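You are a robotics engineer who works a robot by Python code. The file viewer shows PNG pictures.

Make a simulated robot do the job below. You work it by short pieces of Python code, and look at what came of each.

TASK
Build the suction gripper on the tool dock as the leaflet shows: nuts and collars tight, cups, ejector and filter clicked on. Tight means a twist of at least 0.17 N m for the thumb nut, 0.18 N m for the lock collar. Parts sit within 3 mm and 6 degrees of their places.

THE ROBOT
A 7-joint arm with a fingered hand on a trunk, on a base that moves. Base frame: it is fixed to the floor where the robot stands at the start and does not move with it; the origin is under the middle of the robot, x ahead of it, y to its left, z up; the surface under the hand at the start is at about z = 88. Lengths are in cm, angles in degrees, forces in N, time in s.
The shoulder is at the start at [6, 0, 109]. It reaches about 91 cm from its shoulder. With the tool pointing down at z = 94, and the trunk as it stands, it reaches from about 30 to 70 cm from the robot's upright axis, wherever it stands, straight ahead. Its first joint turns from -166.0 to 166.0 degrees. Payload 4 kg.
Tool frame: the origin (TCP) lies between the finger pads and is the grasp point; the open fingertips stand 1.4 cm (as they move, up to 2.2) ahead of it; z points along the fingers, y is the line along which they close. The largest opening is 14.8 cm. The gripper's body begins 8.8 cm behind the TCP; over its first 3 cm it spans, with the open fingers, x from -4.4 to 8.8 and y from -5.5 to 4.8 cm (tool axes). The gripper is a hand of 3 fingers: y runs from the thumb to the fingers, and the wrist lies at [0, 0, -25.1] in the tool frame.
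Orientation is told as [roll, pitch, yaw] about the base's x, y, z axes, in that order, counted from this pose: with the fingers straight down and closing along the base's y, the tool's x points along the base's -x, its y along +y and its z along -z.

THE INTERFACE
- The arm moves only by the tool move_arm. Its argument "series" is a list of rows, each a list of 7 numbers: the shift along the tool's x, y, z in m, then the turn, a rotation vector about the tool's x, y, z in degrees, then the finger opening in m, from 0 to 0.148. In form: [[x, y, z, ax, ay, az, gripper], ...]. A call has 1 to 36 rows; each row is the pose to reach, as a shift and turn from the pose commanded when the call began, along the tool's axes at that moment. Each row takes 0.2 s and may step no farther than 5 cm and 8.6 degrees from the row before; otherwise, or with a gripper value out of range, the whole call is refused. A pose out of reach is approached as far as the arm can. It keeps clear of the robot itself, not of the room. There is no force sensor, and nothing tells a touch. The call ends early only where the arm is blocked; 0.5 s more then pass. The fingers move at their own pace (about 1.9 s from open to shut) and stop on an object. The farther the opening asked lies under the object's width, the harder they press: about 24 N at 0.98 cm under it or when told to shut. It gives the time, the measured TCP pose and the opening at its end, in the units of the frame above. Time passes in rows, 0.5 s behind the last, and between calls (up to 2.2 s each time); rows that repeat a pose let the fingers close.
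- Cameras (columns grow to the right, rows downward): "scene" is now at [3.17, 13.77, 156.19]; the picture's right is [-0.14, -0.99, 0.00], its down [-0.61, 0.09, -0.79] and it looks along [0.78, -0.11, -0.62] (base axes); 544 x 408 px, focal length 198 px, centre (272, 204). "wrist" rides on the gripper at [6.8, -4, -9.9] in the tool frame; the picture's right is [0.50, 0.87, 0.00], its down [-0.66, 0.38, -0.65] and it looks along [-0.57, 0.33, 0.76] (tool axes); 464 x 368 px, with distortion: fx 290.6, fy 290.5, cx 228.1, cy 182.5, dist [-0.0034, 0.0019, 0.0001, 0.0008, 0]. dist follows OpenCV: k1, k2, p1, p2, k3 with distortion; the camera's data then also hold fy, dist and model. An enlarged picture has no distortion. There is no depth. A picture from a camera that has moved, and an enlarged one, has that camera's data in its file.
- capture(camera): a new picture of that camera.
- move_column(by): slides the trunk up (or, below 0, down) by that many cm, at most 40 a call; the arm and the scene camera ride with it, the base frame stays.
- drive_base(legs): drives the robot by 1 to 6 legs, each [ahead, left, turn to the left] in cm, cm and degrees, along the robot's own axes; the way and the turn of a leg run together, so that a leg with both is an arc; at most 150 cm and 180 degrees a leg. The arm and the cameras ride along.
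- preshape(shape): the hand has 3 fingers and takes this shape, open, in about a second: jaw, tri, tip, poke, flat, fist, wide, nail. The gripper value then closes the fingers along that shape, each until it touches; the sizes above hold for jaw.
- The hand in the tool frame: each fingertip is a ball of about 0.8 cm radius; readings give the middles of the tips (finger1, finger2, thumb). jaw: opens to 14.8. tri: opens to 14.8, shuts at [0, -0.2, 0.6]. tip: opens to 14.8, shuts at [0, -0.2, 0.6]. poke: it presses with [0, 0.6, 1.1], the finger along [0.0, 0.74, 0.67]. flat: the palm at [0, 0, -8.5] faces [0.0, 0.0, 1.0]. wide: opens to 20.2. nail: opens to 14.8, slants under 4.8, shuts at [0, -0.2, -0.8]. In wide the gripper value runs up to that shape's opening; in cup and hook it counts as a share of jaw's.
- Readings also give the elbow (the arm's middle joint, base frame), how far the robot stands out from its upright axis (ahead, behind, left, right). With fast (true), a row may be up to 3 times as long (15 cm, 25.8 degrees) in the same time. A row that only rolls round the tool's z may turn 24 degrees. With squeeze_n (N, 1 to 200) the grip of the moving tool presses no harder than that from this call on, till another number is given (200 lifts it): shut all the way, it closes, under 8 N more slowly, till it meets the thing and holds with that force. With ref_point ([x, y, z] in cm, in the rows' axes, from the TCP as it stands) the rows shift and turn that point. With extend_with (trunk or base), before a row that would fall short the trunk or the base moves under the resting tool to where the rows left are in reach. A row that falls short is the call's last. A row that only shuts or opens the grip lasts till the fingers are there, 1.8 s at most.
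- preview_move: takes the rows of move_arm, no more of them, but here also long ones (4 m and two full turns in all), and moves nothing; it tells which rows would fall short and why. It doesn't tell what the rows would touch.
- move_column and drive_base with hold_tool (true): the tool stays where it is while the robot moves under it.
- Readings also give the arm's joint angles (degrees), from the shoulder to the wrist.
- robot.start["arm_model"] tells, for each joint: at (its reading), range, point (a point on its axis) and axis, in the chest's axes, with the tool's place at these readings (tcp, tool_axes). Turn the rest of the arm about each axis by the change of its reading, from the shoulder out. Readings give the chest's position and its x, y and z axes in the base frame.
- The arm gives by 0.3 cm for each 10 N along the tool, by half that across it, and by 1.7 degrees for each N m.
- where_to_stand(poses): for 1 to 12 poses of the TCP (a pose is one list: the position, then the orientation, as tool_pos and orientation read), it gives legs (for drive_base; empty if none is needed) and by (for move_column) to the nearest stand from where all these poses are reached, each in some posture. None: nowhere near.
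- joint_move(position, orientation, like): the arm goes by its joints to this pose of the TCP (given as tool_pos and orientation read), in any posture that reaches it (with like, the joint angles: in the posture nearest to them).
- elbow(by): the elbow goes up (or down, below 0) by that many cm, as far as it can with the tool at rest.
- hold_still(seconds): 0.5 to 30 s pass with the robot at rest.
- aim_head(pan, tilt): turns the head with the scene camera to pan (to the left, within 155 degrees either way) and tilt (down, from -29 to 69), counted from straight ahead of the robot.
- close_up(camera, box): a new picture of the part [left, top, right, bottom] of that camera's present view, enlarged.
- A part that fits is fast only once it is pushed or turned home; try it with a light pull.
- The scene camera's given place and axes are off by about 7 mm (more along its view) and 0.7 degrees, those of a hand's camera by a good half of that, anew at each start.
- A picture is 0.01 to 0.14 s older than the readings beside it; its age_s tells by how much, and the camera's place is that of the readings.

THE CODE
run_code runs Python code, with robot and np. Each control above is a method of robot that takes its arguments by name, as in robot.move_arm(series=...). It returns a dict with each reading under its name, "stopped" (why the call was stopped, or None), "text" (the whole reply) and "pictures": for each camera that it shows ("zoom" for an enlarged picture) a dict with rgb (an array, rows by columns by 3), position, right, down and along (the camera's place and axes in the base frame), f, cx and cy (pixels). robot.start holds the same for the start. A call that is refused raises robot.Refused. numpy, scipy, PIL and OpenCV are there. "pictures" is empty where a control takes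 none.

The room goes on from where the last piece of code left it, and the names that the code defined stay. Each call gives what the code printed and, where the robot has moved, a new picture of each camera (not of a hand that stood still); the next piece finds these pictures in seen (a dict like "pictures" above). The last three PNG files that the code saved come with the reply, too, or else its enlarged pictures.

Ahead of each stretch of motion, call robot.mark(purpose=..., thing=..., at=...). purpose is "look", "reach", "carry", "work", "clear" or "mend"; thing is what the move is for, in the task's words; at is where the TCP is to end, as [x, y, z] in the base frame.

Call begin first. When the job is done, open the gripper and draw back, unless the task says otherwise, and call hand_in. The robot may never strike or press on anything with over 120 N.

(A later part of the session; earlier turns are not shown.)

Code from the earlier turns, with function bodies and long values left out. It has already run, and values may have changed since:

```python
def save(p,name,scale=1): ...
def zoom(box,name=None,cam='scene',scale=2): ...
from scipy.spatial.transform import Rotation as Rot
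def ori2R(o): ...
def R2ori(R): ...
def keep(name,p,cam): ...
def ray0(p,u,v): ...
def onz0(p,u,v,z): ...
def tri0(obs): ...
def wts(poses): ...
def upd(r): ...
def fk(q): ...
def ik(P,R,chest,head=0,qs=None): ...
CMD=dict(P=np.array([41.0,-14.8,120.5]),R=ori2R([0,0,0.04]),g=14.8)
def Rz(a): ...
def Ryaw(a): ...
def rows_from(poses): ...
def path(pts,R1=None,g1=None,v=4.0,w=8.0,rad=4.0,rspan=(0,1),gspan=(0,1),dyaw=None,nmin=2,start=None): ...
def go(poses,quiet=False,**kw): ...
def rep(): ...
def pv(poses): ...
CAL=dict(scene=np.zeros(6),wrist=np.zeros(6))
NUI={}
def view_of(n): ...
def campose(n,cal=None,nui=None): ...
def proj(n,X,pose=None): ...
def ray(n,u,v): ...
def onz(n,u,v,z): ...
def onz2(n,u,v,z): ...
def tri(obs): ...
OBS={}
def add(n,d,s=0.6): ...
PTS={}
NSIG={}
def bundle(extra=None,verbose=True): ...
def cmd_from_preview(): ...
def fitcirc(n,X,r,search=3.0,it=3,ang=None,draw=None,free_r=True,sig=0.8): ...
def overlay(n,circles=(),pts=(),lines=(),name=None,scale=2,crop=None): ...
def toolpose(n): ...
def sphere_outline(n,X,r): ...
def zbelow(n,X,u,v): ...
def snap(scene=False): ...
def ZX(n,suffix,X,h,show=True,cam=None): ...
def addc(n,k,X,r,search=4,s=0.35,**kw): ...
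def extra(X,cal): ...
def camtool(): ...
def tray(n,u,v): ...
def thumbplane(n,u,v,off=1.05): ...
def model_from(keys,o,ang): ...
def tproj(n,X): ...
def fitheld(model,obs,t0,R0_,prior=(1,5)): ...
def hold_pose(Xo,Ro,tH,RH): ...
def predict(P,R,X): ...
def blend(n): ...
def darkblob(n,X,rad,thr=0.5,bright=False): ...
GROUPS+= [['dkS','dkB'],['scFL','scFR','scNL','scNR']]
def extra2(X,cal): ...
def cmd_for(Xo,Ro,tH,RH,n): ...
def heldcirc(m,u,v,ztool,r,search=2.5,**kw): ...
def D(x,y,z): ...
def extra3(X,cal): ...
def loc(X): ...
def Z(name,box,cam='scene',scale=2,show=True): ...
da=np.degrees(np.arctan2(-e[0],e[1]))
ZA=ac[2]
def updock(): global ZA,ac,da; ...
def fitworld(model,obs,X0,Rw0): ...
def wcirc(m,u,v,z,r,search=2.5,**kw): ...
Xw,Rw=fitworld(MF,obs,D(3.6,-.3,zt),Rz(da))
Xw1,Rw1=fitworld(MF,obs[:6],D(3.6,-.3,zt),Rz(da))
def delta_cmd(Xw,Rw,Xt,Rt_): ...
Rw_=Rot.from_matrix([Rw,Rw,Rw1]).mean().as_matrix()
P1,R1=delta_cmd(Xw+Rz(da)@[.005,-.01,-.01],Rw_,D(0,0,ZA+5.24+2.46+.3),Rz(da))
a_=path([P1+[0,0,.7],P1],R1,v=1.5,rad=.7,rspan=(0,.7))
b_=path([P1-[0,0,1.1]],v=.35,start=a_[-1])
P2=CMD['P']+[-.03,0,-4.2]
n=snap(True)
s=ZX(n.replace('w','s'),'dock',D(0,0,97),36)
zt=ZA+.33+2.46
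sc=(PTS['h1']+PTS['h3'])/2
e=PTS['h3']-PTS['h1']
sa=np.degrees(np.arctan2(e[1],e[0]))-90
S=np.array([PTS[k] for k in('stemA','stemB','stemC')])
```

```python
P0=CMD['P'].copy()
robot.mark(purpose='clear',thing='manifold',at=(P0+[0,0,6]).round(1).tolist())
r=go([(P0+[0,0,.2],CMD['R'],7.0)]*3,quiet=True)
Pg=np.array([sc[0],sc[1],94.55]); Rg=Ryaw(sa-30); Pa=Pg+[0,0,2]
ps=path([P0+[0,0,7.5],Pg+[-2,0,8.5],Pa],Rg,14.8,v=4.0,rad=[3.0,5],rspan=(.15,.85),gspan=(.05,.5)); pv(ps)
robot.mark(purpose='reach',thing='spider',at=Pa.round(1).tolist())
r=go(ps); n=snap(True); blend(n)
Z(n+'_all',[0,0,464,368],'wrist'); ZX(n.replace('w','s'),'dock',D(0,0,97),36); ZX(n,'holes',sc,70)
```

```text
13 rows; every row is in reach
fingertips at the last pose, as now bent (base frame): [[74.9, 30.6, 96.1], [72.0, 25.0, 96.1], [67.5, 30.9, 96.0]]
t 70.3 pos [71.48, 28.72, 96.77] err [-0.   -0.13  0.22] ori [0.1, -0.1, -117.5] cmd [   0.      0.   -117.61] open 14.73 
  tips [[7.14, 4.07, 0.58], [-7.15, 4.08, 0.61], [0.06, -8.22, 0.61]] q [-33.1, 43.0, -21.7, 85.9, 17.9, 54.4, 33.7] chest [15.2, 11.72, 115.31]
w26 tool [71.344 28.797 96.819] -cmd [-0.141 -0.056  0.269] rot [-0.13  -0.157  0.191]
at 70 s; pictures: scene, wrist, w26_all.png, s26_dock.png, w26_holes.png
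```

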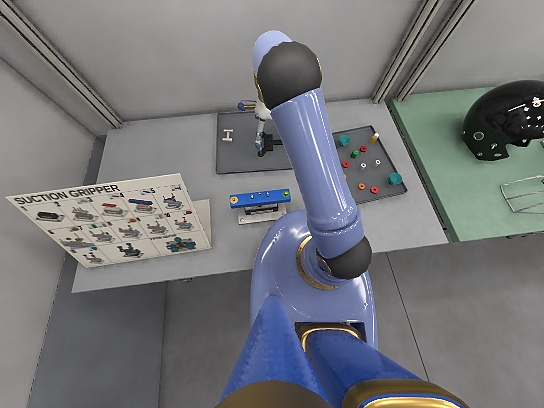

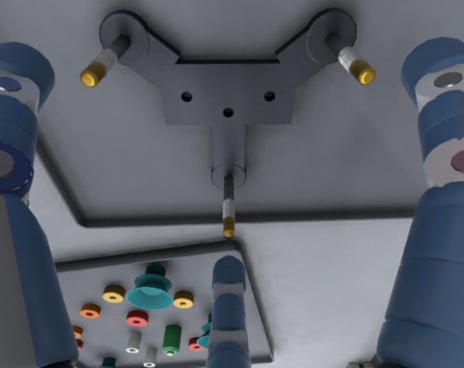

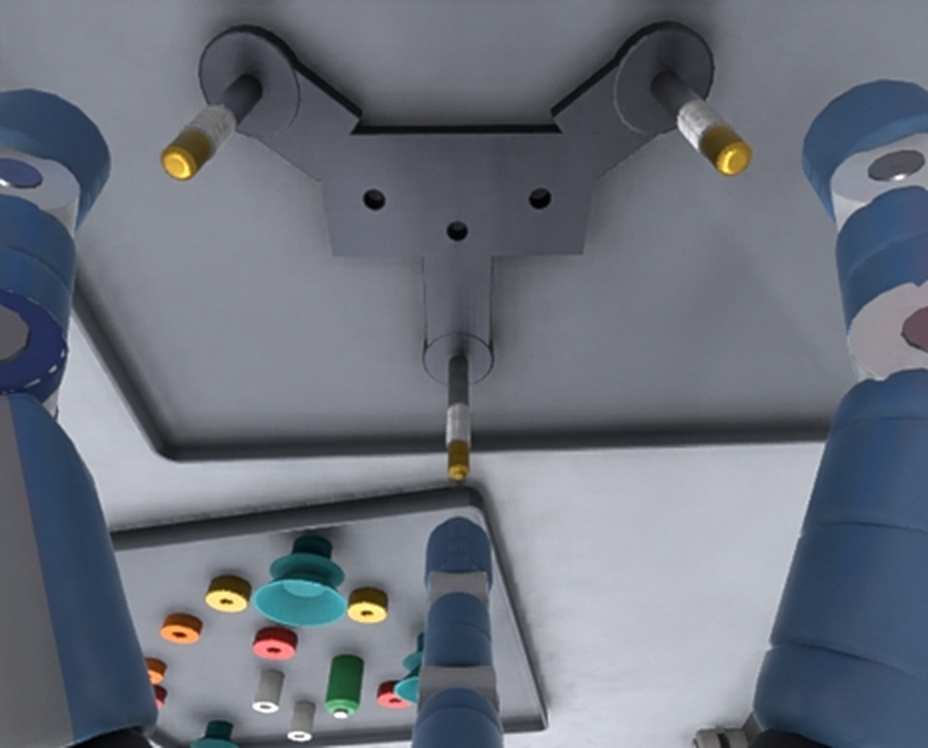

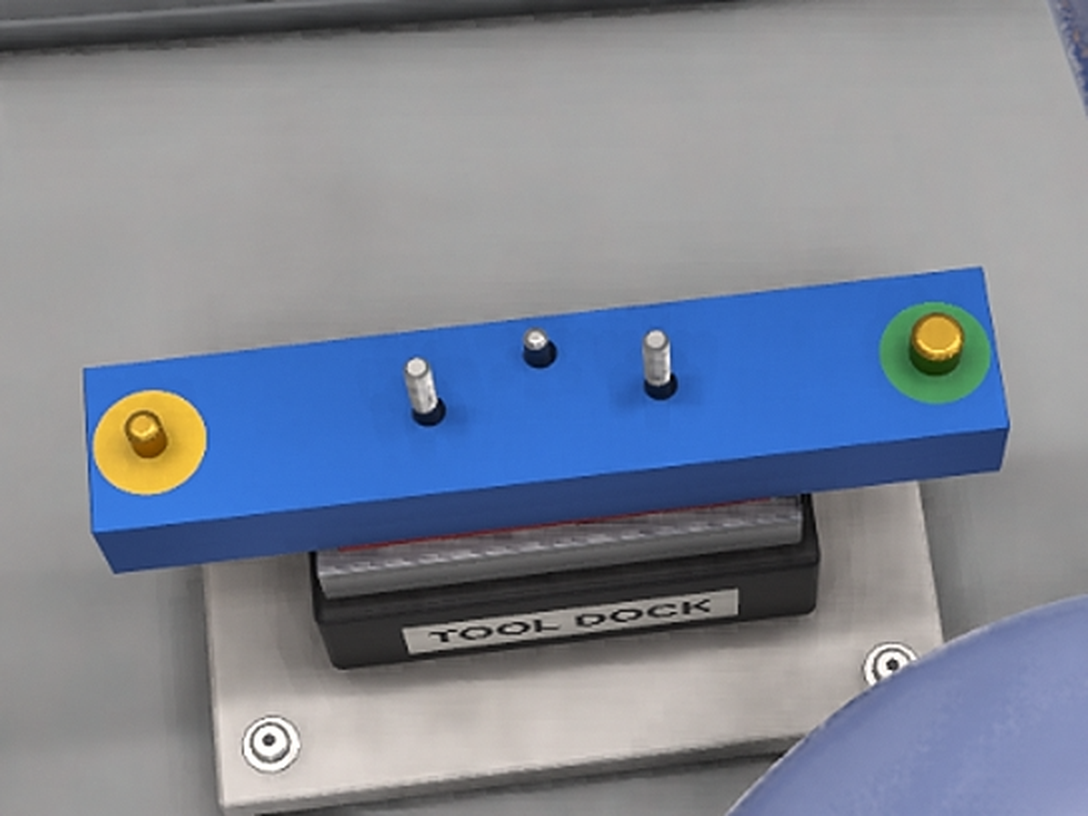

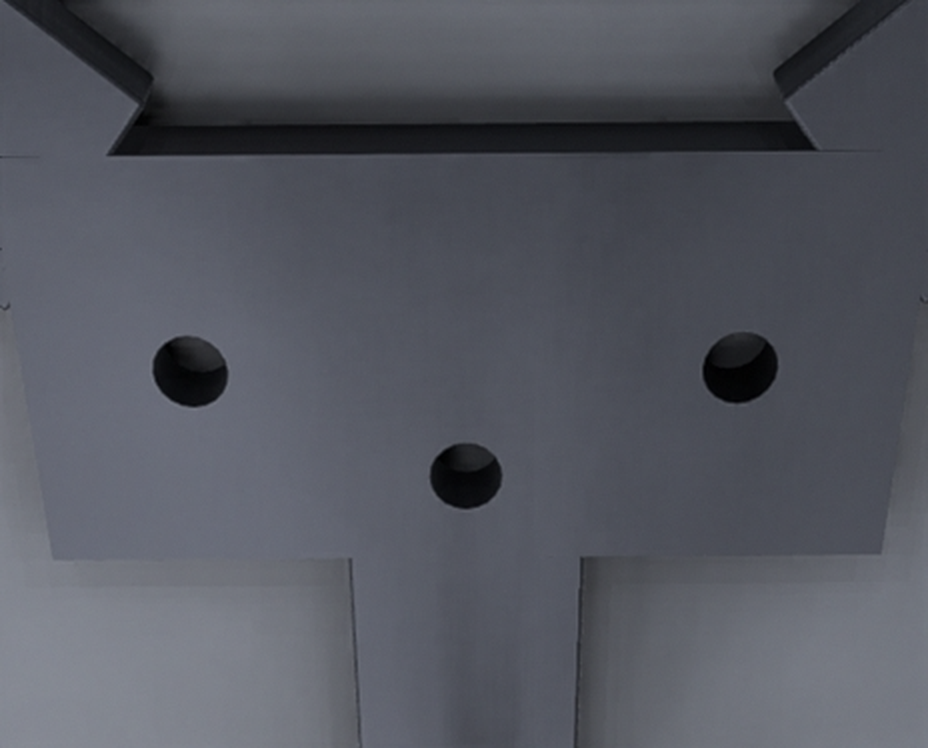

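```python
P,R=cmd_from_preview(); print(P-CMD['P'],Rot.from_matrix(R@CMD['R'].T).as_rotvec(degrees=True))
m='w26_holes'
for k,(u,v) in dict(h1=(190,371),h2=(466,475),h3=(740,367)).items(): addc(m,k,onz2(m,u,v,PTS[k][2]),.345,3,s=.4)
add('w26_all',dict(stemB=(178,163),stemC=(734,157),stemA=(458,474),nut1=(227,600),nut2=(367,611),colB=(274,649),or3=(179,633),green=(340,713)),.7)
NSIG['w26']=np.array([.08,.08,.15,.1,.1,.1]); NSIG['w25']=NSIG['w26']
m='s26_dock'; add(m,dict(sL=(416,367),sR=(655,340),sP=(536,338)),.8)
for k in('scNL','scNR'): u,v=darkblob(m,PTS[k],4); OBS[(m,k)]=(u,v,.4)
F,sd=bundle(extra3,verbose=False); print(CAL,NUI['w26']); updock()
Pt,Rt=toolpose('w26'); sc=(PTS['h1']+PTS['h3'])/2; print('tool-cmd',Pt-CMD['P'],'spider in tool',Rt.T@(sc-Pt),[ (Rt.T@(PTS[k]-Pt)).round(2) for k in('stemA','stemB','stemC')])
```

```text
[ 0.005 -0.044  0.   ] [ 0.017  0.015 -0.006]
w26_holes h1 [68.888 28.79  89.245] r 0.353 rms 0.18 used 1.00
w26_holes h2 [71.535 27.795 89.245] r 0.352 rms 0.16 used 1.00
w26_holes h3 [74.091 29.007 89.248] r 0.353 rms 0.17 used 1.00
{'scene': array([-0.133,  0.006, -0.216,  0.537, -0.103, -0.219]), 'wrist': array([ 0.158, -0.049,  0.026,  0.016, -0.418,  0.363])} [-0.006 -0.047 -0.04  -0.023 -0.004  0.027]
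dock [41.904 31.196 94.604] 7.465842376355733
tool-cmd [-0.038 -0.098  0.085] spider in tool [ 0.12  -0.023  7.389] [array([-5.66,  3.28,  1.93]), array([ 0.15, -6.6 ,  1.9 ]), array([5.82, 3.26, 1.92])]
at 70 s; pictures: scene, wrist
```

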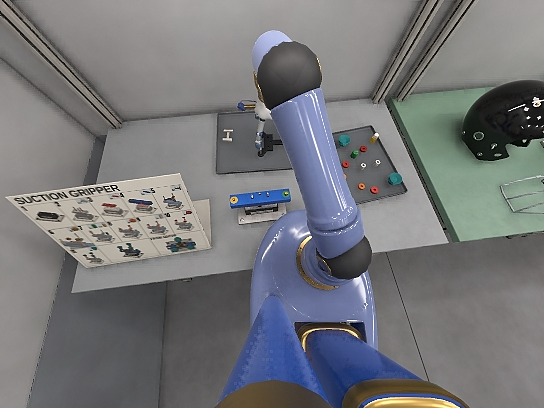

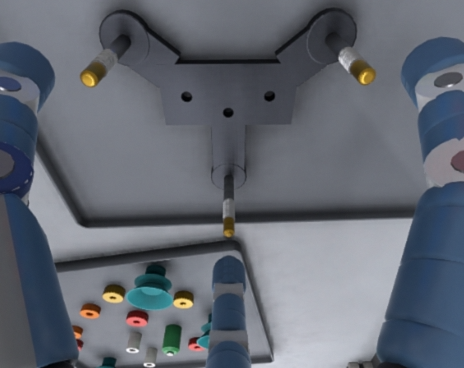

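```python
Pg=CMD['P']+CMD['R']@[.11,-.02,2.08]
robot.mark(purpose='reach',thing='spider',at=Pg.round(1).tolist())
r=go(path([Pg],v=.9),quiet=True)
r=go([(Pg,CMD['R'],12.7)]*2,squeeze_n=12); n=snap(); blend(n); Z(n+'_all',[0,0,464,368],'wrist')
```

```text
t 72.7 pos [71.52, 28.86, 94.44] err [ 0.   -0.1  -0.03] ori [0.2, 0.0, -117.4] cmd [   0.      0.   -117.61] open 13.6 
  tips [[6.54, 3.77, 0.56], [-6.42, 3.77, 0.57], [-0.04, -7.52, 0.71]] q [-33.7, 45.1, -22.4, 86.4, 19.8, 52.2, 32.5] chest [15.2, 11.96, 115.19]
w27 tool [71.598 28.826 94.603] -cmd [ 0.08  -0.134  0.133] rot [-0.078 -0.37   0.174]
at 73 s; pictures: scene, wrist, w27_all.png
```

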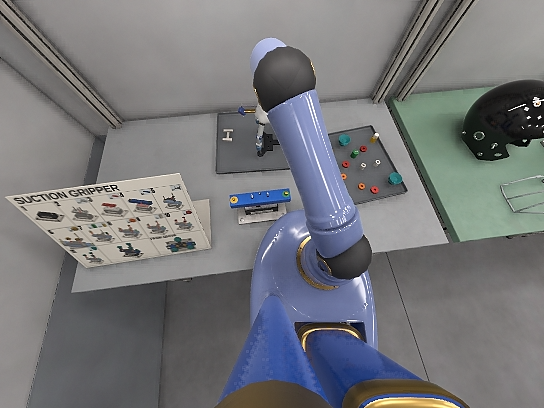

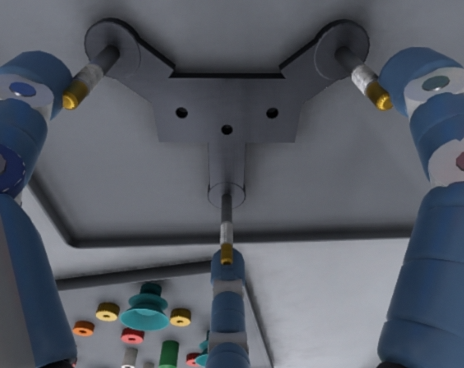

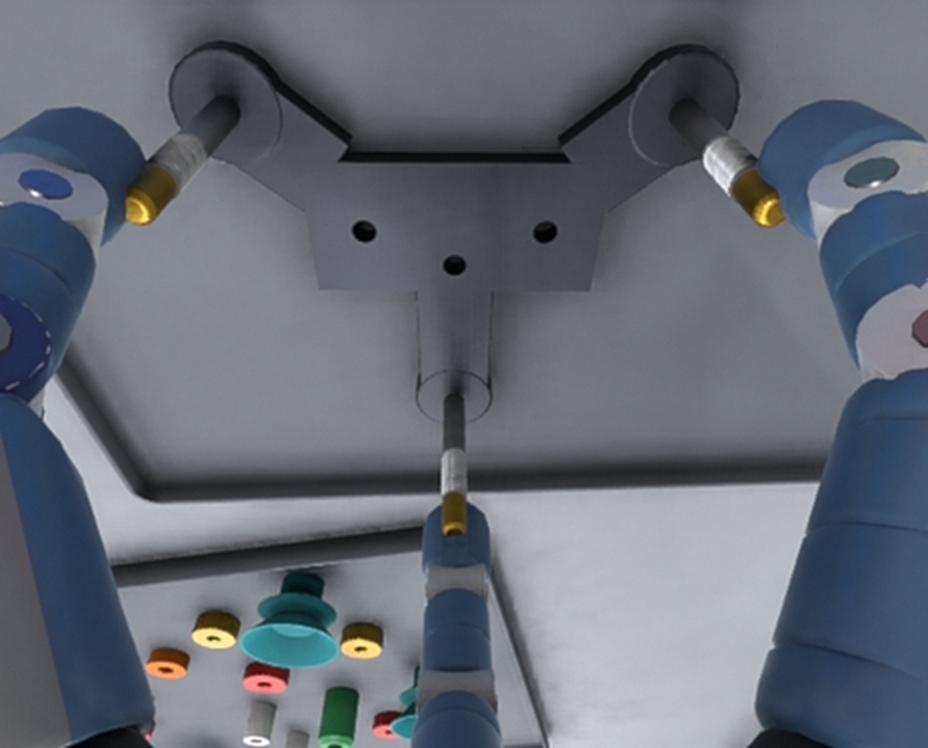

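```python
robot.mark(purpose='carry',thing='spider',at=(Pg+[0,0,2]).round(1).tolist())
r=go(path([Pg+[0,0,2]],v=.9)); n=snap(); blend(n); Z(n+'_all',[0,0,464,368],'wrist')
```

```text
t 73.8 pos [71.56, 28.77, 96.46] err [ 0.04 -0.19 -0.01] ori [0.1, 0.0, -117.5] cmd [   0.      0.   -117.61] open 13.51 
  tips [[6.35, 3.73, 0.54], [-6.42, 3.77, 0.57], [-0.04, -7.52, 0.71]] q [-34.0, 43.4, -22.9, 85.6, 19.0, 54.7, 33.1] chest [15.23, 11.97, 115.18]
w28 tool [71.478 28.9   96.694] -cmd [-0.04  -0.059  0.224] rot [-0.167 -0.198  0.17 ]
at 74 s; pictures: scene, wrist, w28_all.png
```

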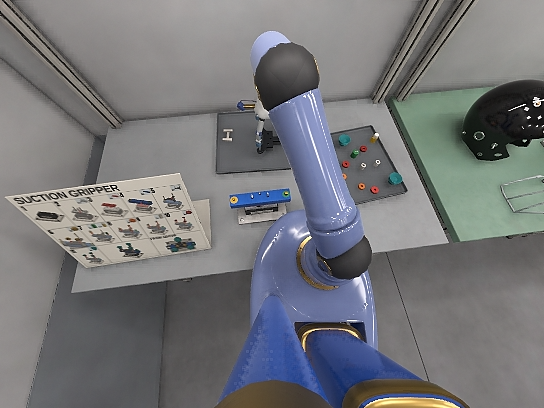

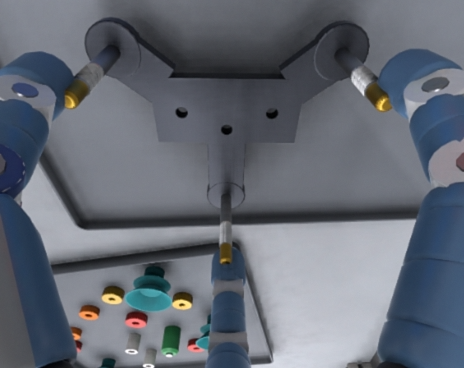

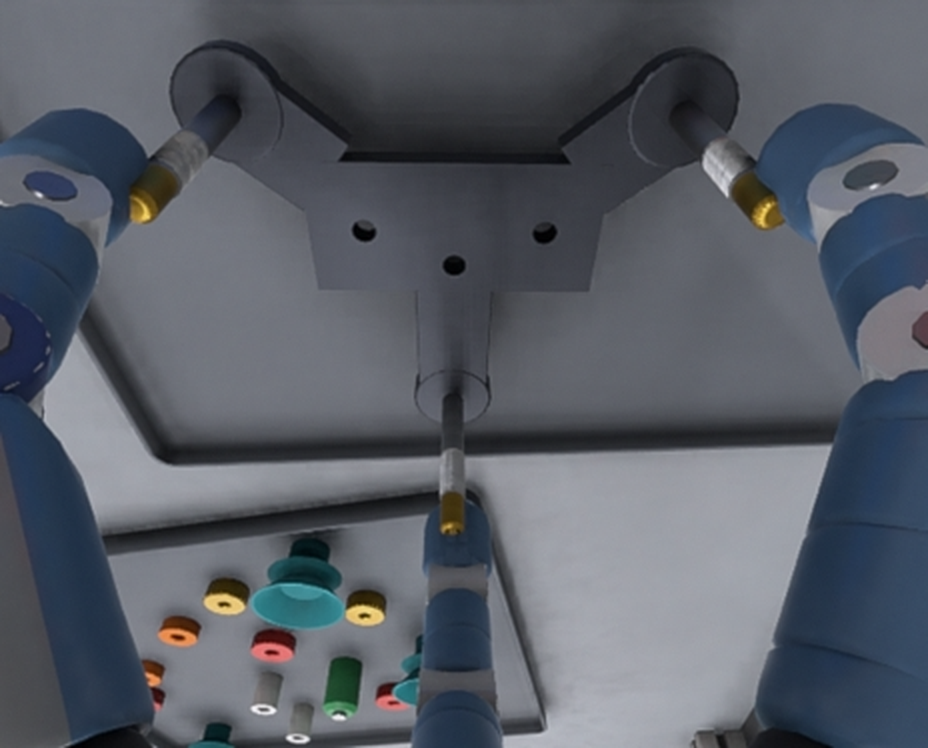

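```python
SP=dict(hL=[0,2.6,0],hR=[0,-2.6,0],hP=[1.1,0,0],A=[6.6,0,5.47],B=[-3.3,-5.716,5.47],C=[-3.3,5.716,5.47])
RS0=Ryaw(-30).T
Ph=D(2.7,0,ZA+5.24+.7+.9+5.3); Rh=Ryaw(da-30)
ps=path([[CMD['P'][0]-3,CMD['P'][1],107.5],Ph+[3,.3,.6],Ph],Rh,v=3.4,w=7,rad=[6,2.5],rspan=(.1,.9)); pv(ps)
robot.mark(purpose='carry',thing='spider',at=Ph.round(1).tolist())
r=go(ps); n=snap(True); blend(n)
Z(n+'_all',[0,0,464,368],'wrist'); Z(n+'_top',[138,8,318,151],'wrist'); ZX(n.replace('w','s'),'dock',D(2,0,100),40)
```

```text
20 rows; every row is in reach
fingertips at the last pose, as now bent (base frame): [[40.1, 37.4, 106.2], [51.9, 32.5, 106.2], [41.7, 24.6, 106.1]]
t 78.1 pos [44.58, 31.45, 106.78] err [-0.   -0.1   0.04] ori [0.2, 0.2, -22.5] cmd [ -0.    -0.   -22.53] open 12.57 
  tips [[6.12, 3.46, 0.59], [-6.25, 3.63, 0.61], [-0.01, -7.13, 0.56]] q [-42.5, -1.4, -2.5, 129.7, 0.2, 51.7, -27.6] chest [15.19, 11.96, 115.18]
w29 tool [ 44.606  31.588 106.844] -cmd [0.025 0.041 0.099] rot [0.345 0.018 0.151]
at 78 s; pictures: scene, wrist, w29_all.png, w29_top.png, s29_dock.png
```

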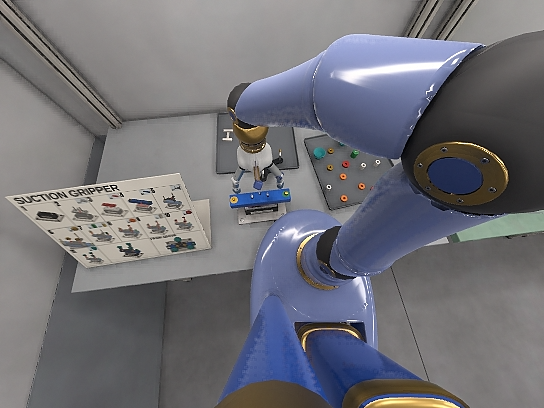

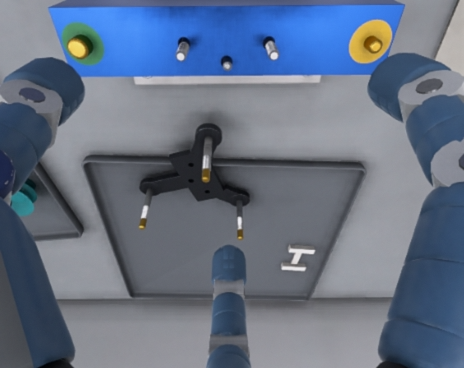

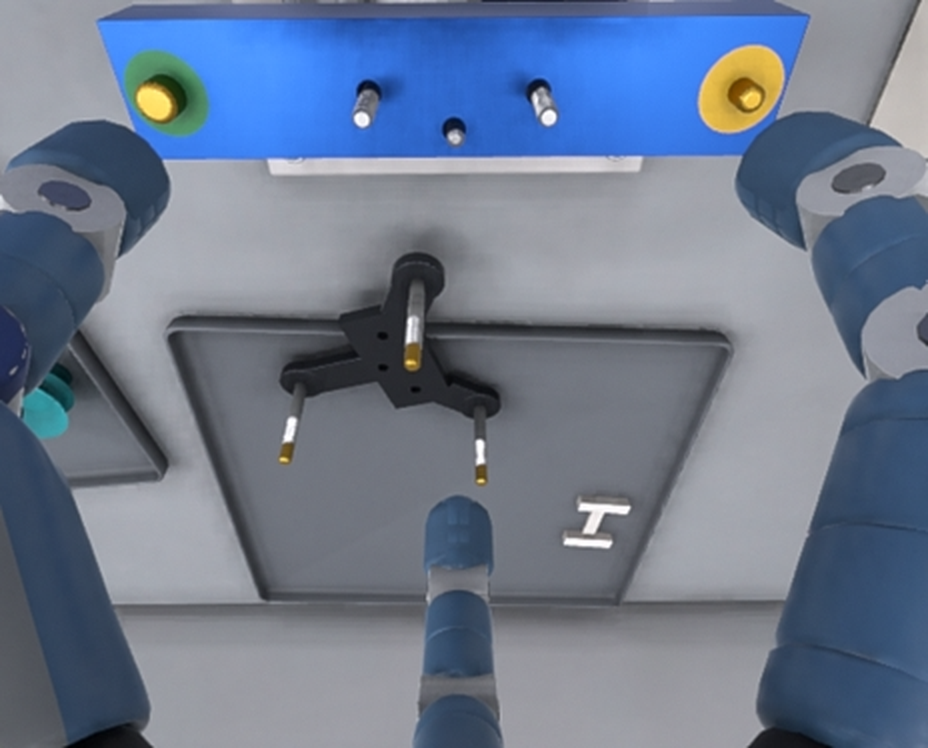

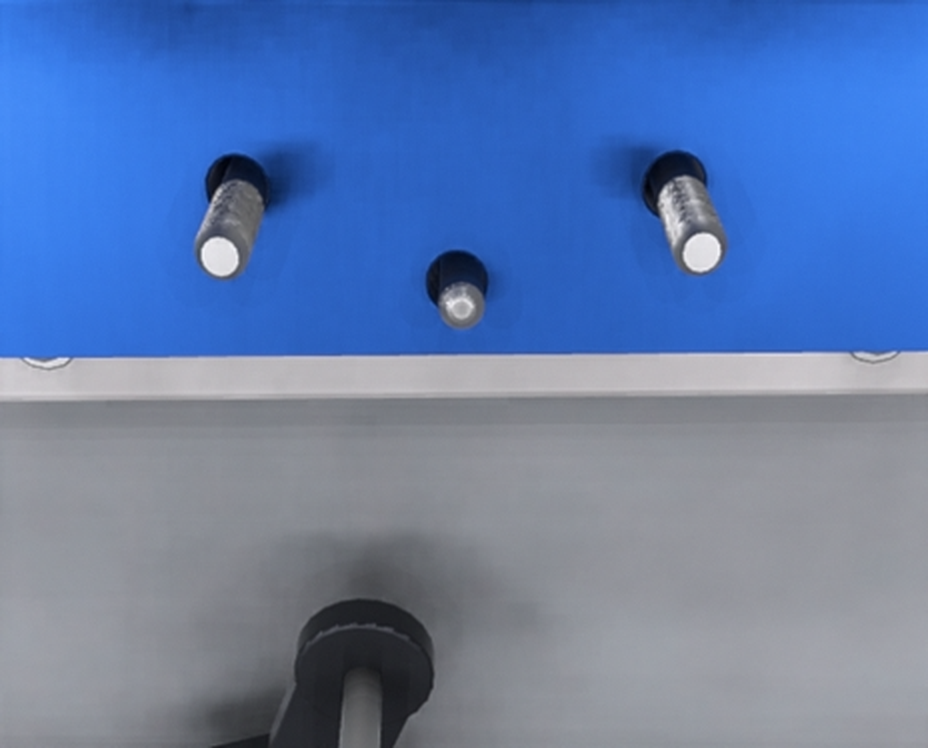

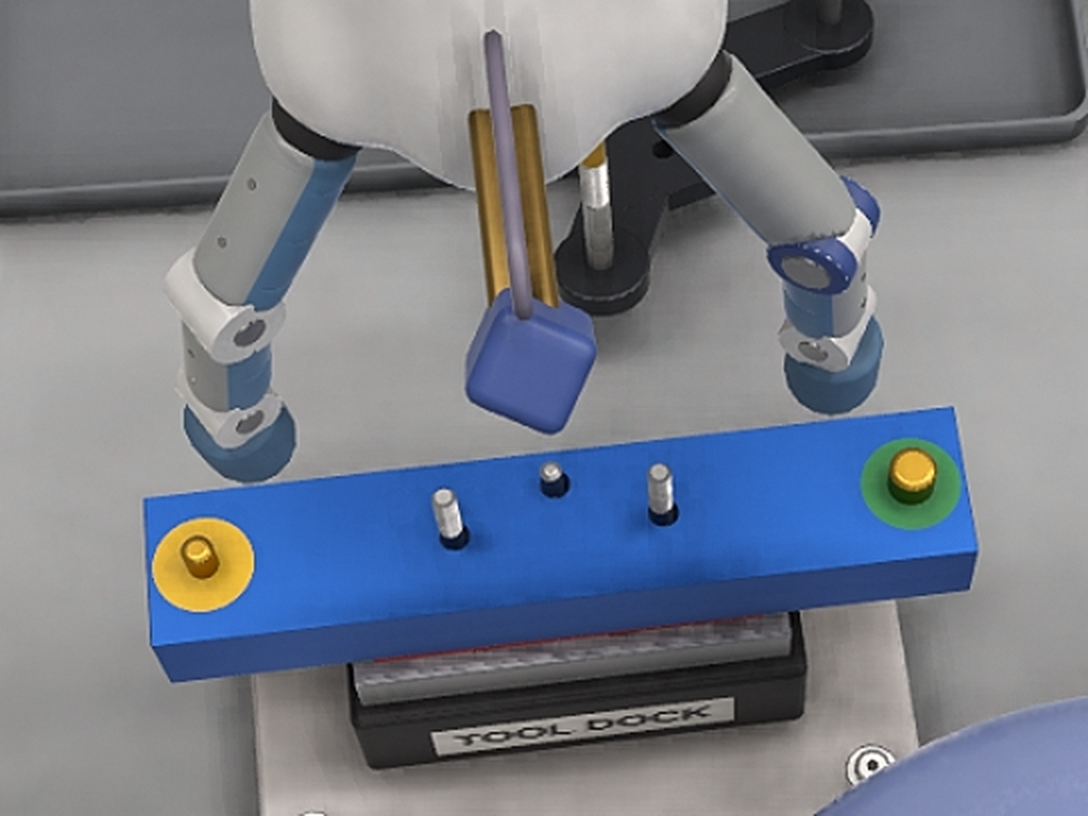

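```python
Z('w29_sp',[115,115,275,242],'wrist'); Z('s29_sp',[250,135,300,173])
```

```text
at 78 s; pictures: w29_sp.png, s29_sp.png
```

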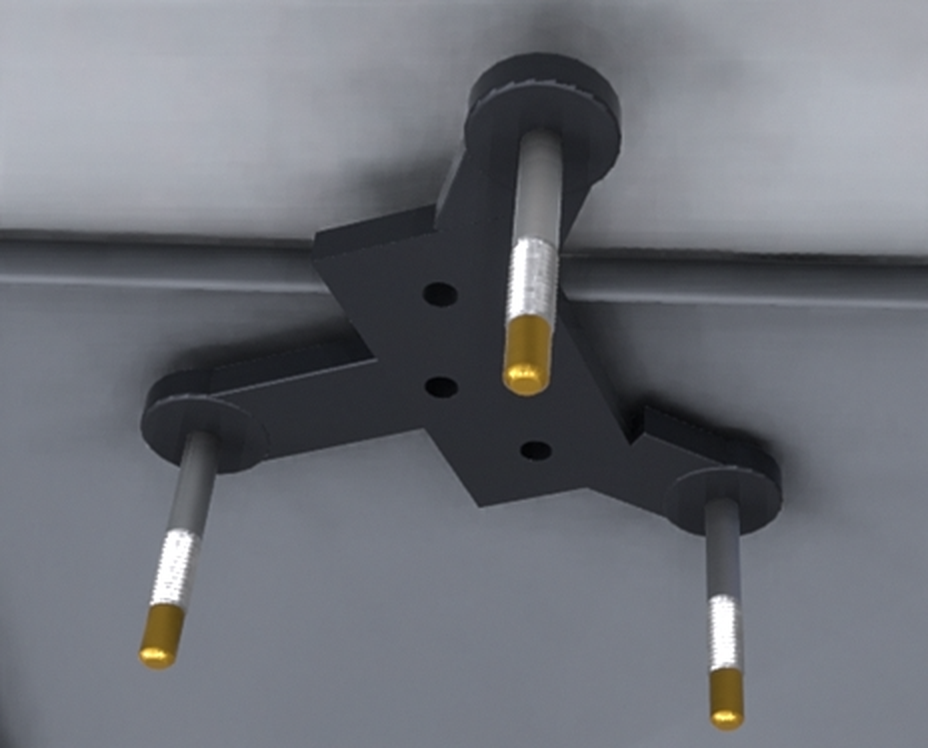

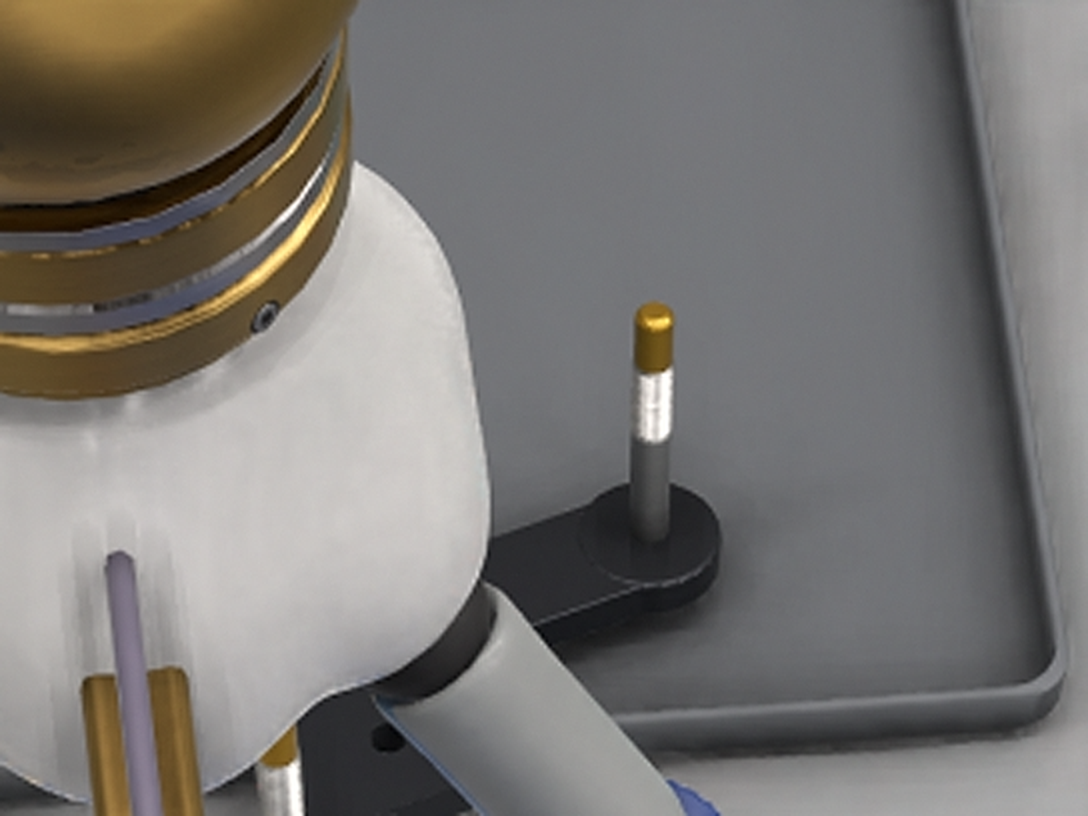

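```python
sc=(PTS['h1']+PTS['h3'])/2
print([ (Rz(sa).T@(onz2('w26_holes',u,v,sc[2])-sc)).round(2).tolist() for u,v in [(52,560),(881,553),(352,559),(582,557),(108,155),(818,150),(140,103),(786,98),(8,307),(921,300)]])
print('thick',sc[2]-zbelow('w26_holes',onz2('w26_holes',140,103,sc[2]),152,80))
m='w29_top'
for k,(u,v) in dict(sR=(219,257),sL=(702,252)).items(): addc(m,k,onz2(m,u,v,PTS[k][2]),.19,2.5,s=.4)
add(m,dict(sP=(462,308)),.7)
add('w29_all',dict(MNR=(99,18),MNL=(811,15)),.6)
addc('w29_all','RG',onz2('w29_all',166,93,97.45),1.255,3,free_r=False); addc('w29_all','RY',onz2('w29_all',742,89,97.45),1.255,3)
m='s29_dock'; add(m,dict(sL=(443,497),sR=(659,472),sP=(551,471),MNR=(977,550),MNL=(152,647)),.8)
addc(m,'RG',onz2(m,911,483,97.45),1.255,3); addc(m,'RY',onz2(m,203,564,97.45),1.255,3)
u,v=darkblob(m,PTS['scNR'],4); OBS[(m,'scNR')]=(u,v,.4)
m='s26_dock'; addc(m,'RG',onz2(m,934,353,97.45),1.255,3); addc(m,'RY',onz2(m,149,442,97.45),1.255,3)
GROUPS.append(['RG','RY','MNR','MNL'])
F,sd=bundle(extra3,verbose=False); print(CAL,NUI['w29']); updock(); print(loc(PTS['RG']),loc(PTS['RY']),loc(PTS['sR']),loc(PTS['sL']))
SP.update(FR=[2,-3.95,0],FL=[2,3.95,0],aR=[2,-1,0],aL=[2,1,0],pA=[6.6,0,0],FRb=[2,-3.95,-.7])
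w='w29_sp'; s='s29_sp'
obs=[(w,'hR',440,294,.4),(w,'hP',441,387,.4),(w,'hL',536,451,.4),(w,'A',157,661,.7),(w,'B',525,385,.7),(w,'C',727,724,.7),(w,'FL',481,507,.6),(w,'FR',312,259,.6),(w,'aR',376,359,.6),(w,'aL',424,428,.6),(s,'A',654,311,1),(s,'hR',388,738,1),(s,'pA',650,532,1.5)]
Xs,Rs=fitworld(SP,obs,[60,28,90],Rz(-70)); print(Xs,Rot.from_matrix(Rs).as_euler('ZYX',degrees=True),Rs[:,2])
for k in('A','B','C','pA','FR','FL'): print(k,(Xs+Rs@SP[k]).round(2))
print('rim',[onz2(w,u,v,89.35).round(2) for u,v in[(0,250),(300,257),(600,268),(920,278)]])
```

```text
[[2.0, -4.21, 0.0], [1.98, 4.19, 0.0], [2.01, -1.16, 0.0], [2.0, 1.17, 0.0], [-2.01, -3.12, 0.0], [-2.01, 3.11, 0.0], [-2.45, -2.79, 0.0], [-2.45, 2.78, 0.0], [-0.64, -4.22, 0.0], [-0.65, 4.21, 0.0]]
thick 0.6560214862743408
w29_top sR [42.252 28.644 99.846] r 0.200 rms 0.13 used 1.00
w29_top sL [41.581 33.807 99.843] r 0.200 rms 0.15 used 1.00
w29_all RG [43.041 22.354 97.45 ] r 1.241 rms 0.17 used 0.86
w29_all RY [40.788 39.974 97.45 ] r 1.267 rms 0.16 used 1.00
s29_dock RG [43.093 22.426 97.45 ] r 1.245 rms 0.20 used 0.94
s29_dock RY [40.844 39.92  97.45 ] r 1.256 rms 0.19 used 1.00
s26_dock RG [43.066 22.407 97.45 ] r 1.247 rms 0.20 used 0.97
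s26_dock RY [40.815 39.898 97.45 ] r 1.254 rms 0.18 used 1.00
{'scene': array([-0.134, -0.   , -0.217,  0.53 , -0.104, -0.209]), 'wrist': array([ 0.157, -0.049,  0.027,  0.015, -0.418,  0.36 ])} [-0.002 -0.015 -0.005 -0.023 -0.005  0.027]
dock [41.904 31.198 94.609] 7.456725478496717
[-0.071 -8.843 97.63 ] [-0.025  8.741 97.63 ] [ 0.006 -2.593 99.857] [ 0.006  2.605 99.856]
world [16.774 -3.433 90.483] [ -5.801   9.1   -72.331] +- [0.044 0.007 0.049 0.127 0.13  0.107] res [-0.4 -0.3  0.7 -0.1  1.8 -0.2 -2.9 -0.3 -1.  -2.6  2.3  0.6 -4.4 -4.2  1.3  8.3  3.8  5.3 -2.2 -3.4  0.9  3.   0.1  1.5 -0.4  1.1]
[58.981 29.972 90.483] [-65.372   3.634  -9.416] [0.175 0.011 0.985]
A [62.68 24.05 95.45]
B [53.46 30.62 97.01]
C [63.67 35.43 95.14]
pA [61.73 23.98 90.06]
FR [56.29 26.5  91.  ]
FL [63.34 29.82 89.71]
rim [array([57.83, 20.04, 89.35]), array([57.28, 25.97, 89.35]), array([56.83, 31.95, 89.35]), array([56.29, 38.39, 89.35])]
at 78 s; pictures: none, as the robot has not moved
```

```python
SP.update(FR=[2,-4.2,0],FL=[2,4.2,0],aR=[2,-1.165,0],aL=[2,1.165,0])
Xs,Rs=fitworld(SP,obs,[60,28,90],Rz(-70)); print(Xs,Rot.from_matrix(Rs).as_euler('ZYX',degrees=True),Rs[:,2])
for k in('A','B','C','pA','FR','FL','aR','aL'): print(k,(Xs+Rs@SP[k]).round(2))
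for nm,v in dict(thumb=[-2.75,0,-.33],f1=[2.75,-2.2,-.33],f2=[2.75,2.2,-.33],f1o=[3.3,-4.1,-.33],f2o=[3.3,4.1,-.33],tho=[-3.8,0,-.33]).items(): print(nm,(Xs+Rs@v).round(2))
out=np.array([[-2,-3.12,0],[-2,3.12,0],[-.64,4.2,0],[2,4.2,0],[2,1.165,0],[6,1.165,0],[6,-1.165,0],[2,-1.165,0],[2,-4.2,0],[-.64,-4.2,0],[-2,-3.12,0]])
overlay('w29_sp',lines=[Xs+out@Rs.T],pts=[Xs+Rs@SP[k] for k in('A','B','C','hL','hR','hP')])
```

```text
world [16.921 -3.459 90.318] [ -6.079   9.208 -72.525] +- [0.044 0.007 0.05  0.128 0.13  0.107] res [ 0.3  1.3  0.7  0.1  0.8 -0.9 -1.2 -1.2  0.3 -0.8  0.9 -1.  -1.5  0.  -2.6  2.3  1.3  1.4  0.4  0.2  0.8  2.4  0.1  0.3 -0.2  0.8]
[59.131 29.965 90.318] [-65.576   3.543  -9.687] [0.178 0.014 0.984]
A [62.83 24.04 95.29]
B [53.64 30.66 96.86]
C [63.85 35.42 94.94]
pA [61.85 23.97 89.91]
FR [56.2 26.4 90.9]
FL [63.71 29.9  89.49]
aR [58.92 27.66 90.39]
aL [61.   28.63 90.  ]
thumb [57.94 32.46 90.16]
f1 [58.24 26.54 90.19]
f2 [62.17 28.38 89.45]
f1o [56.77 25.25 90.48]
f2o [64.1  28.67 89.1 ]
tho [57.5  33.41 90.23]
at 78 s; pictures: w29_sp.png
```

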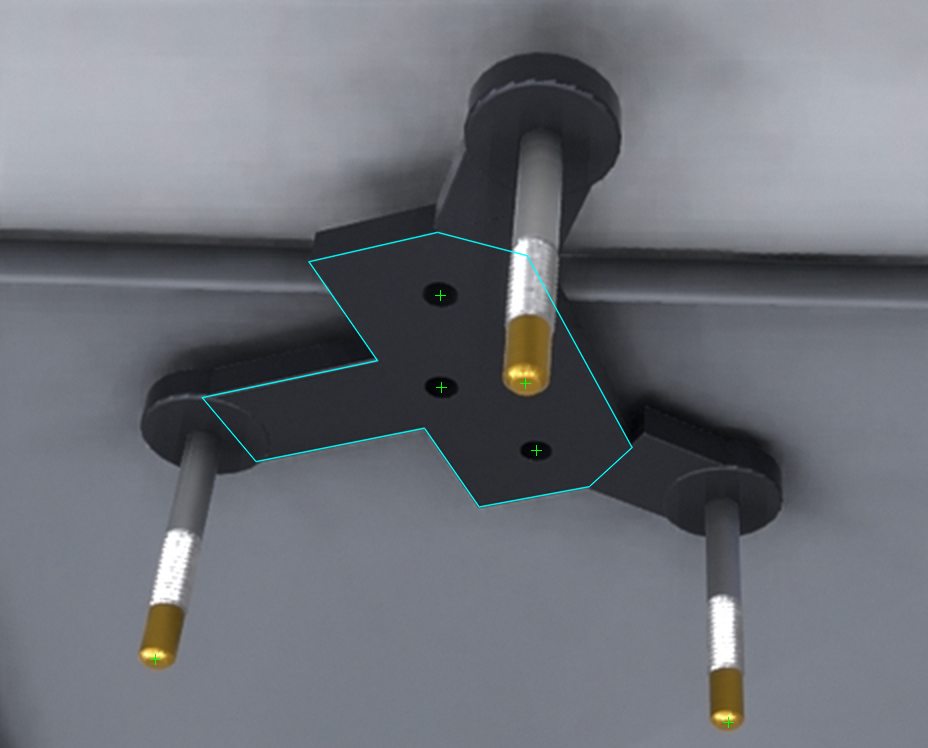

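```python
def frame_from_tips(T,F1,F2):
    """tool pose whose tip plane holds the thumb, finger1 (+x) and finger2 (-x) middles"""
    x=(F1-F2)/np.linalg.norm(F1-F2); y=(F1+F2)/2-T; y-=x*(x@y); y/=np.linalg.norm(y); z=np.cross(x,y)
    return (T+F1+F2)/3-.6*z, np.stack([x,y,z],1)
def spider_grasp(Xs,Rs):
    T=Xs+Rs@[-2.8,-.3,-.5]; Fr=Xs+Rs@[2.9,-3.6,-.48]; Fl=Xs+Rs@[2.9,3.0,-.3]; Fl[2]=89.33
    print(T,Fr,Fl,Rs.T@(Fl-Xs)); return frame_from_tips(T,Fl,Fr)
Pg,Rg=spider_grasp(Xs,Rs); print(Pg,R2ori(Rg))
Pa=Pg-2.4*Rg[:,2]
ps=path([Pg-13*Rg[:,2],Pa],Rg,7.9,v=3.2,rad=4,rspan=(0,.6),gspan=(0,.55)); pv(ps)
print([p[0].round(1).tolist() for p in ps])
robot.mark(purpose='mend',thing='spider',at=Pa.round(1).tolist())
r=go(ps); n=snap(True); blend(n)
Z(n+'_all',[0,0,464,368],'wrist'); Z(n+'_mid',[130,40,350,215],'wrist'); ZX(n.replace('w','s'),'sp',Xs+[0,0,2],24)
```

```text
[57.618 32.377 90.049] [57.026 25.821 90.271] [62.954 28.576 89.33 ] [ 2.901  3.002 -0.309]
[59.288 28.937 90.477] [  -2.521   -8.191 -155.07 ]
31 rows; every row is in reach
fingertips at the last pose, as now bent (base frame): [[66.5, 28.3, 91.2], [55.5, 23.1, 93.0], [56.6, 35.4, 92.6]]
[[44.7, 31.5, 106.7], [45.2, 31.5, 106.6], [45.9, 31.4, 106.5], [46.9, 31.2, 106.3], [47.8, 31.1, 106.1], [48.7, 31.0, 105.9], [49.6, 30.8, 105.7], [50.5, 30.7, 105.5], [51.4, 30.6, 105.3], [52.3, 30.5, 105.2], [53.2, 30.3, 105.0], [54.2, 30.2, 104.8], [55.1, 30.1, 104.6], [56.0, 29.9, 104.4], [56.9, 29.8, 104.2], [57.8, 29.7, 104.0], [58.7, 29.5, 103.7], [59.5, 29.4, 103.2], [60.1, 29.3, 102.5], [60.5, 29.2, 101.7], [60.7, 29.2, 100.8], [60.7, 29.1, 99.8], [60.5, 29.1, 98.9], [60.4, 29.1, 98.0], [60.3, 29.1, 97.0], [60.1, 29.1, 96.1], [60.0, 29.0, 95.2], [59.9, 29.0, 94.2], [59.7, 29.0, 93.5], [59.7, 29.0, 93.0], [59.6, 29.0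, 92.8]]
t 84.8 pos [59.74, 28.85, 92.99] err [ 0.1  -0.14  0.14] ori [-2.4, -8.1, -155.2] cmd [  -2.52   -8.19 -155.07] open 7.81 
  tips [[4.0, 2.32, 0.58], [-4.07, 2.42, 0.63], [-0.02, -4.7, 0.68]] q [-37.9, 37.0, -19.5, 105.9, 18.1, 48.5, 73.5] chest [15.38, 11.73, 115.54]
w30 tool [59.673 28.887 93.06 ] -cmd [ 0.031 -0.098  0.21 ] rot [-0.212 -0.273 -0.122]
at 85 s; pictures: scene, wrist, w30_all.png, w30_mid.png, s30_sp.png
```

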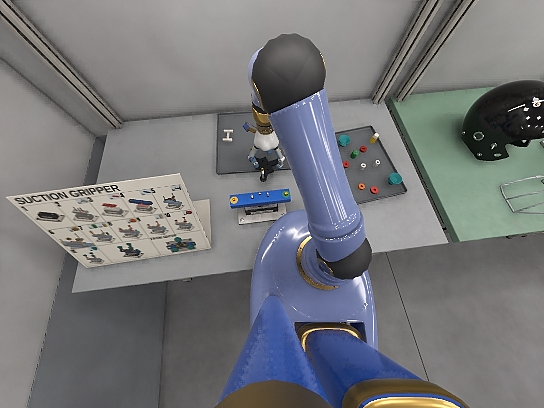

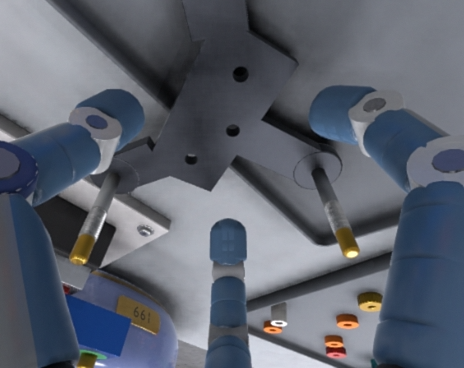

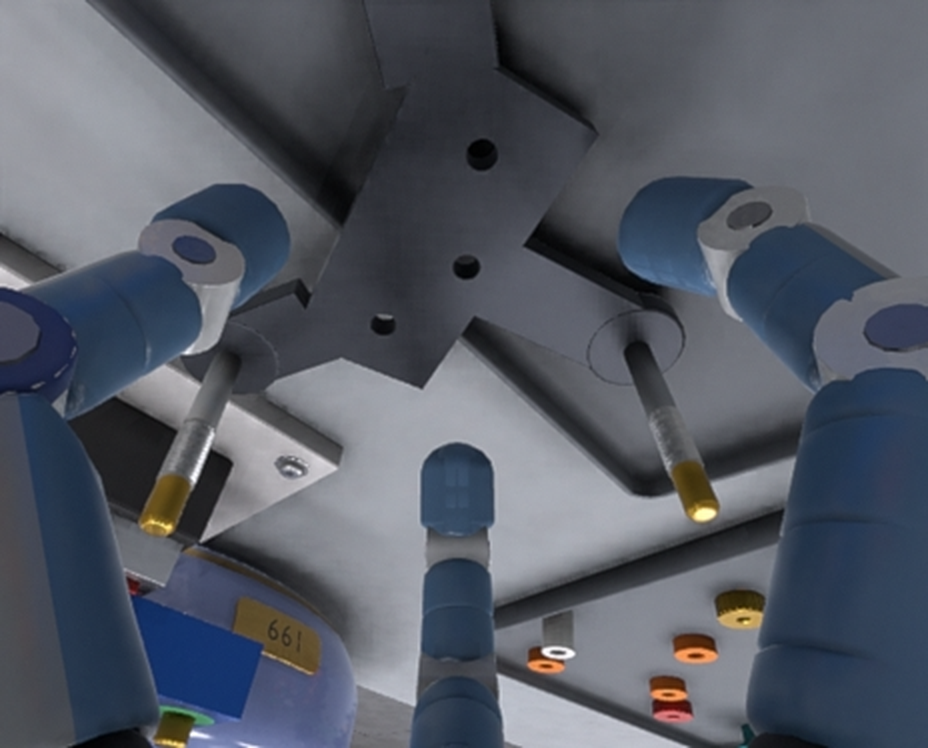

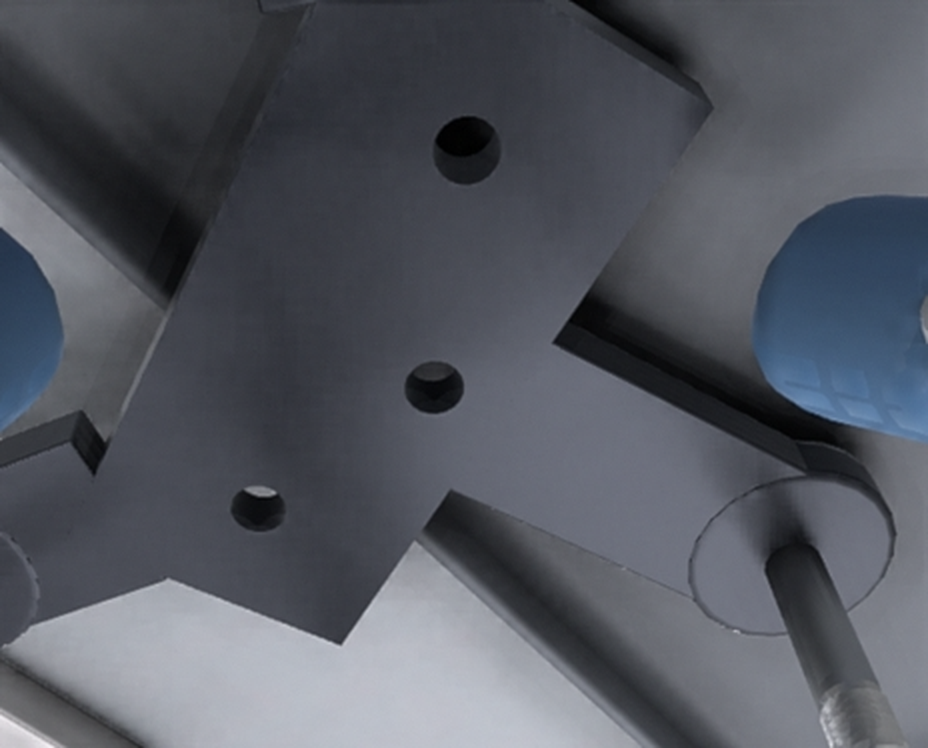

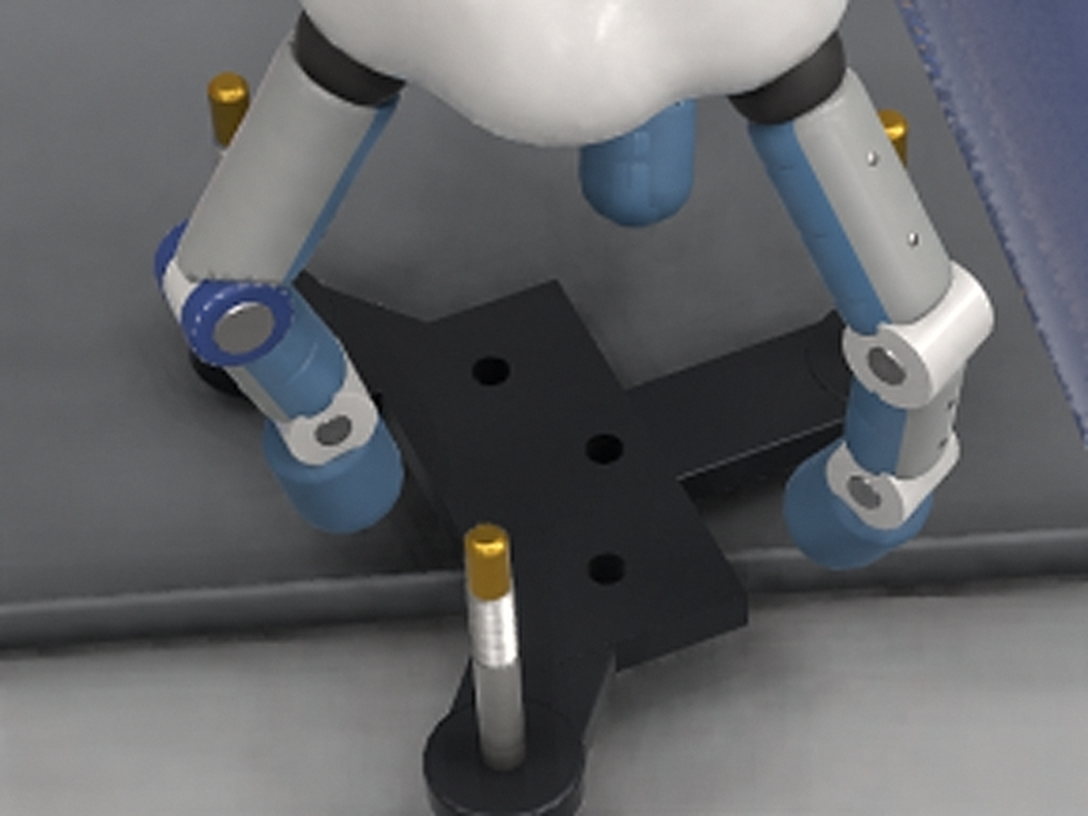

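```python
SP.update(nR=[-2,-3.12,0],eR=[-.64,-4.2,0],eL=[-.64,4.2,0])
w='w30_mid'; a='w30_all'; s='s30_sp'
ob30=[(w,'hL',467,150,.4),(w,'hP',434,387,.4),(w,'hR',258,509,.4),(w,'FL',713,106,.6),(w,'FR',342,646,.6),(w,'aL',553,343,.6),(w,'aR',451,489,.6),(w,'nR',95,475,.7),(w,'eR',167,578,.7),(a,'A',704,513,.5),(a,'B',157,528,.5)]
obS=[(s,'hL',491,371,.7),(s,'hP',603,449,.7),(s,'hR',606,569,.7),(s,'FL',557,280,1),(s,'aR',677,477,1),(s,'B',487,538,1.2),(s,'C',228,84,1.2),(s,'A',890,121,1.5)]
Xs,Rs=fitworld(SP,obs+obS,Xs,Rs); print(Xs,Rs[:,2])
Pt,Rt=toolpose('w30')
tH,RH=fitheld(SP,ob30,Rt.T@(Xs-Pt),Rt.T@Rs,prior=(.15,.25))
print('from this view',Pt+Rt@tH,(Rt@RH)[:,2])
Pg,Rg=spider_grasp(Xs,Rs)
# same grasp, expressed through the spider as this view sees it
rel=Rs.T@(Pg-Xs); Pg_cmd=CMD['P']+CMD['R']@(tH+RH@rel); Rg_cmd=CMD['R']@RH@Rs.T@Rg; print(Pg,Pg_cmd,R2ori(Rg_cmd))
```

```text
world [16.966 -3.461 90.28 ] [ -5.984   9.176 -72.542] +- [0.033 0.006 0.039 0.114 0.111 0.091] res [ 0.8  1.9  1.1  0.7  0.9 -0.2 -0.9 -1.5  0.3 -0.8  0.6 -0.8 -1.4  0.4 -2.   2.7  1.7  1.7  0.6  0.5  0.8  2.2  0.  -0.1 -0.3  0.5  0.4  1.2  1.5  0.8  1.1
  0.4  0.3  0.4  0.4  0.6  0.   0.1  0.1  0.9 -0.2  1.3]
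[59.176 29.969 90.28 ] [0.177 0.013 0.984]
held [ 0.489 -1.049  2.759 -0.103  0.486 -0.245] +- [0.008 0.006 0.017 0.143 0.161 0.088] res [-0.5 -0.   0.7  1.1  0.5  0.7  2.3 -0.1 -0.1  0.1 -0.8 -0.5 -0.2 -0.2 -0.9  2.1 -1.9 -0.4 -0.1 -2.7 -0.5 -1.8]
from this view [59.279 30.024 90.183] [0.169 0.011 0.986]
[57.664 32.382 90.012] [57.07  25.826 90.226] [63.   28.58 89.33] [ 2.898  2.996 -0.275]
[59.329 28.941 90.45 ] [59.396 29.059 90.265] [  -2.446   -7.388 -154.762]
at 85 s; pictures: none, as the robot has not moved
```

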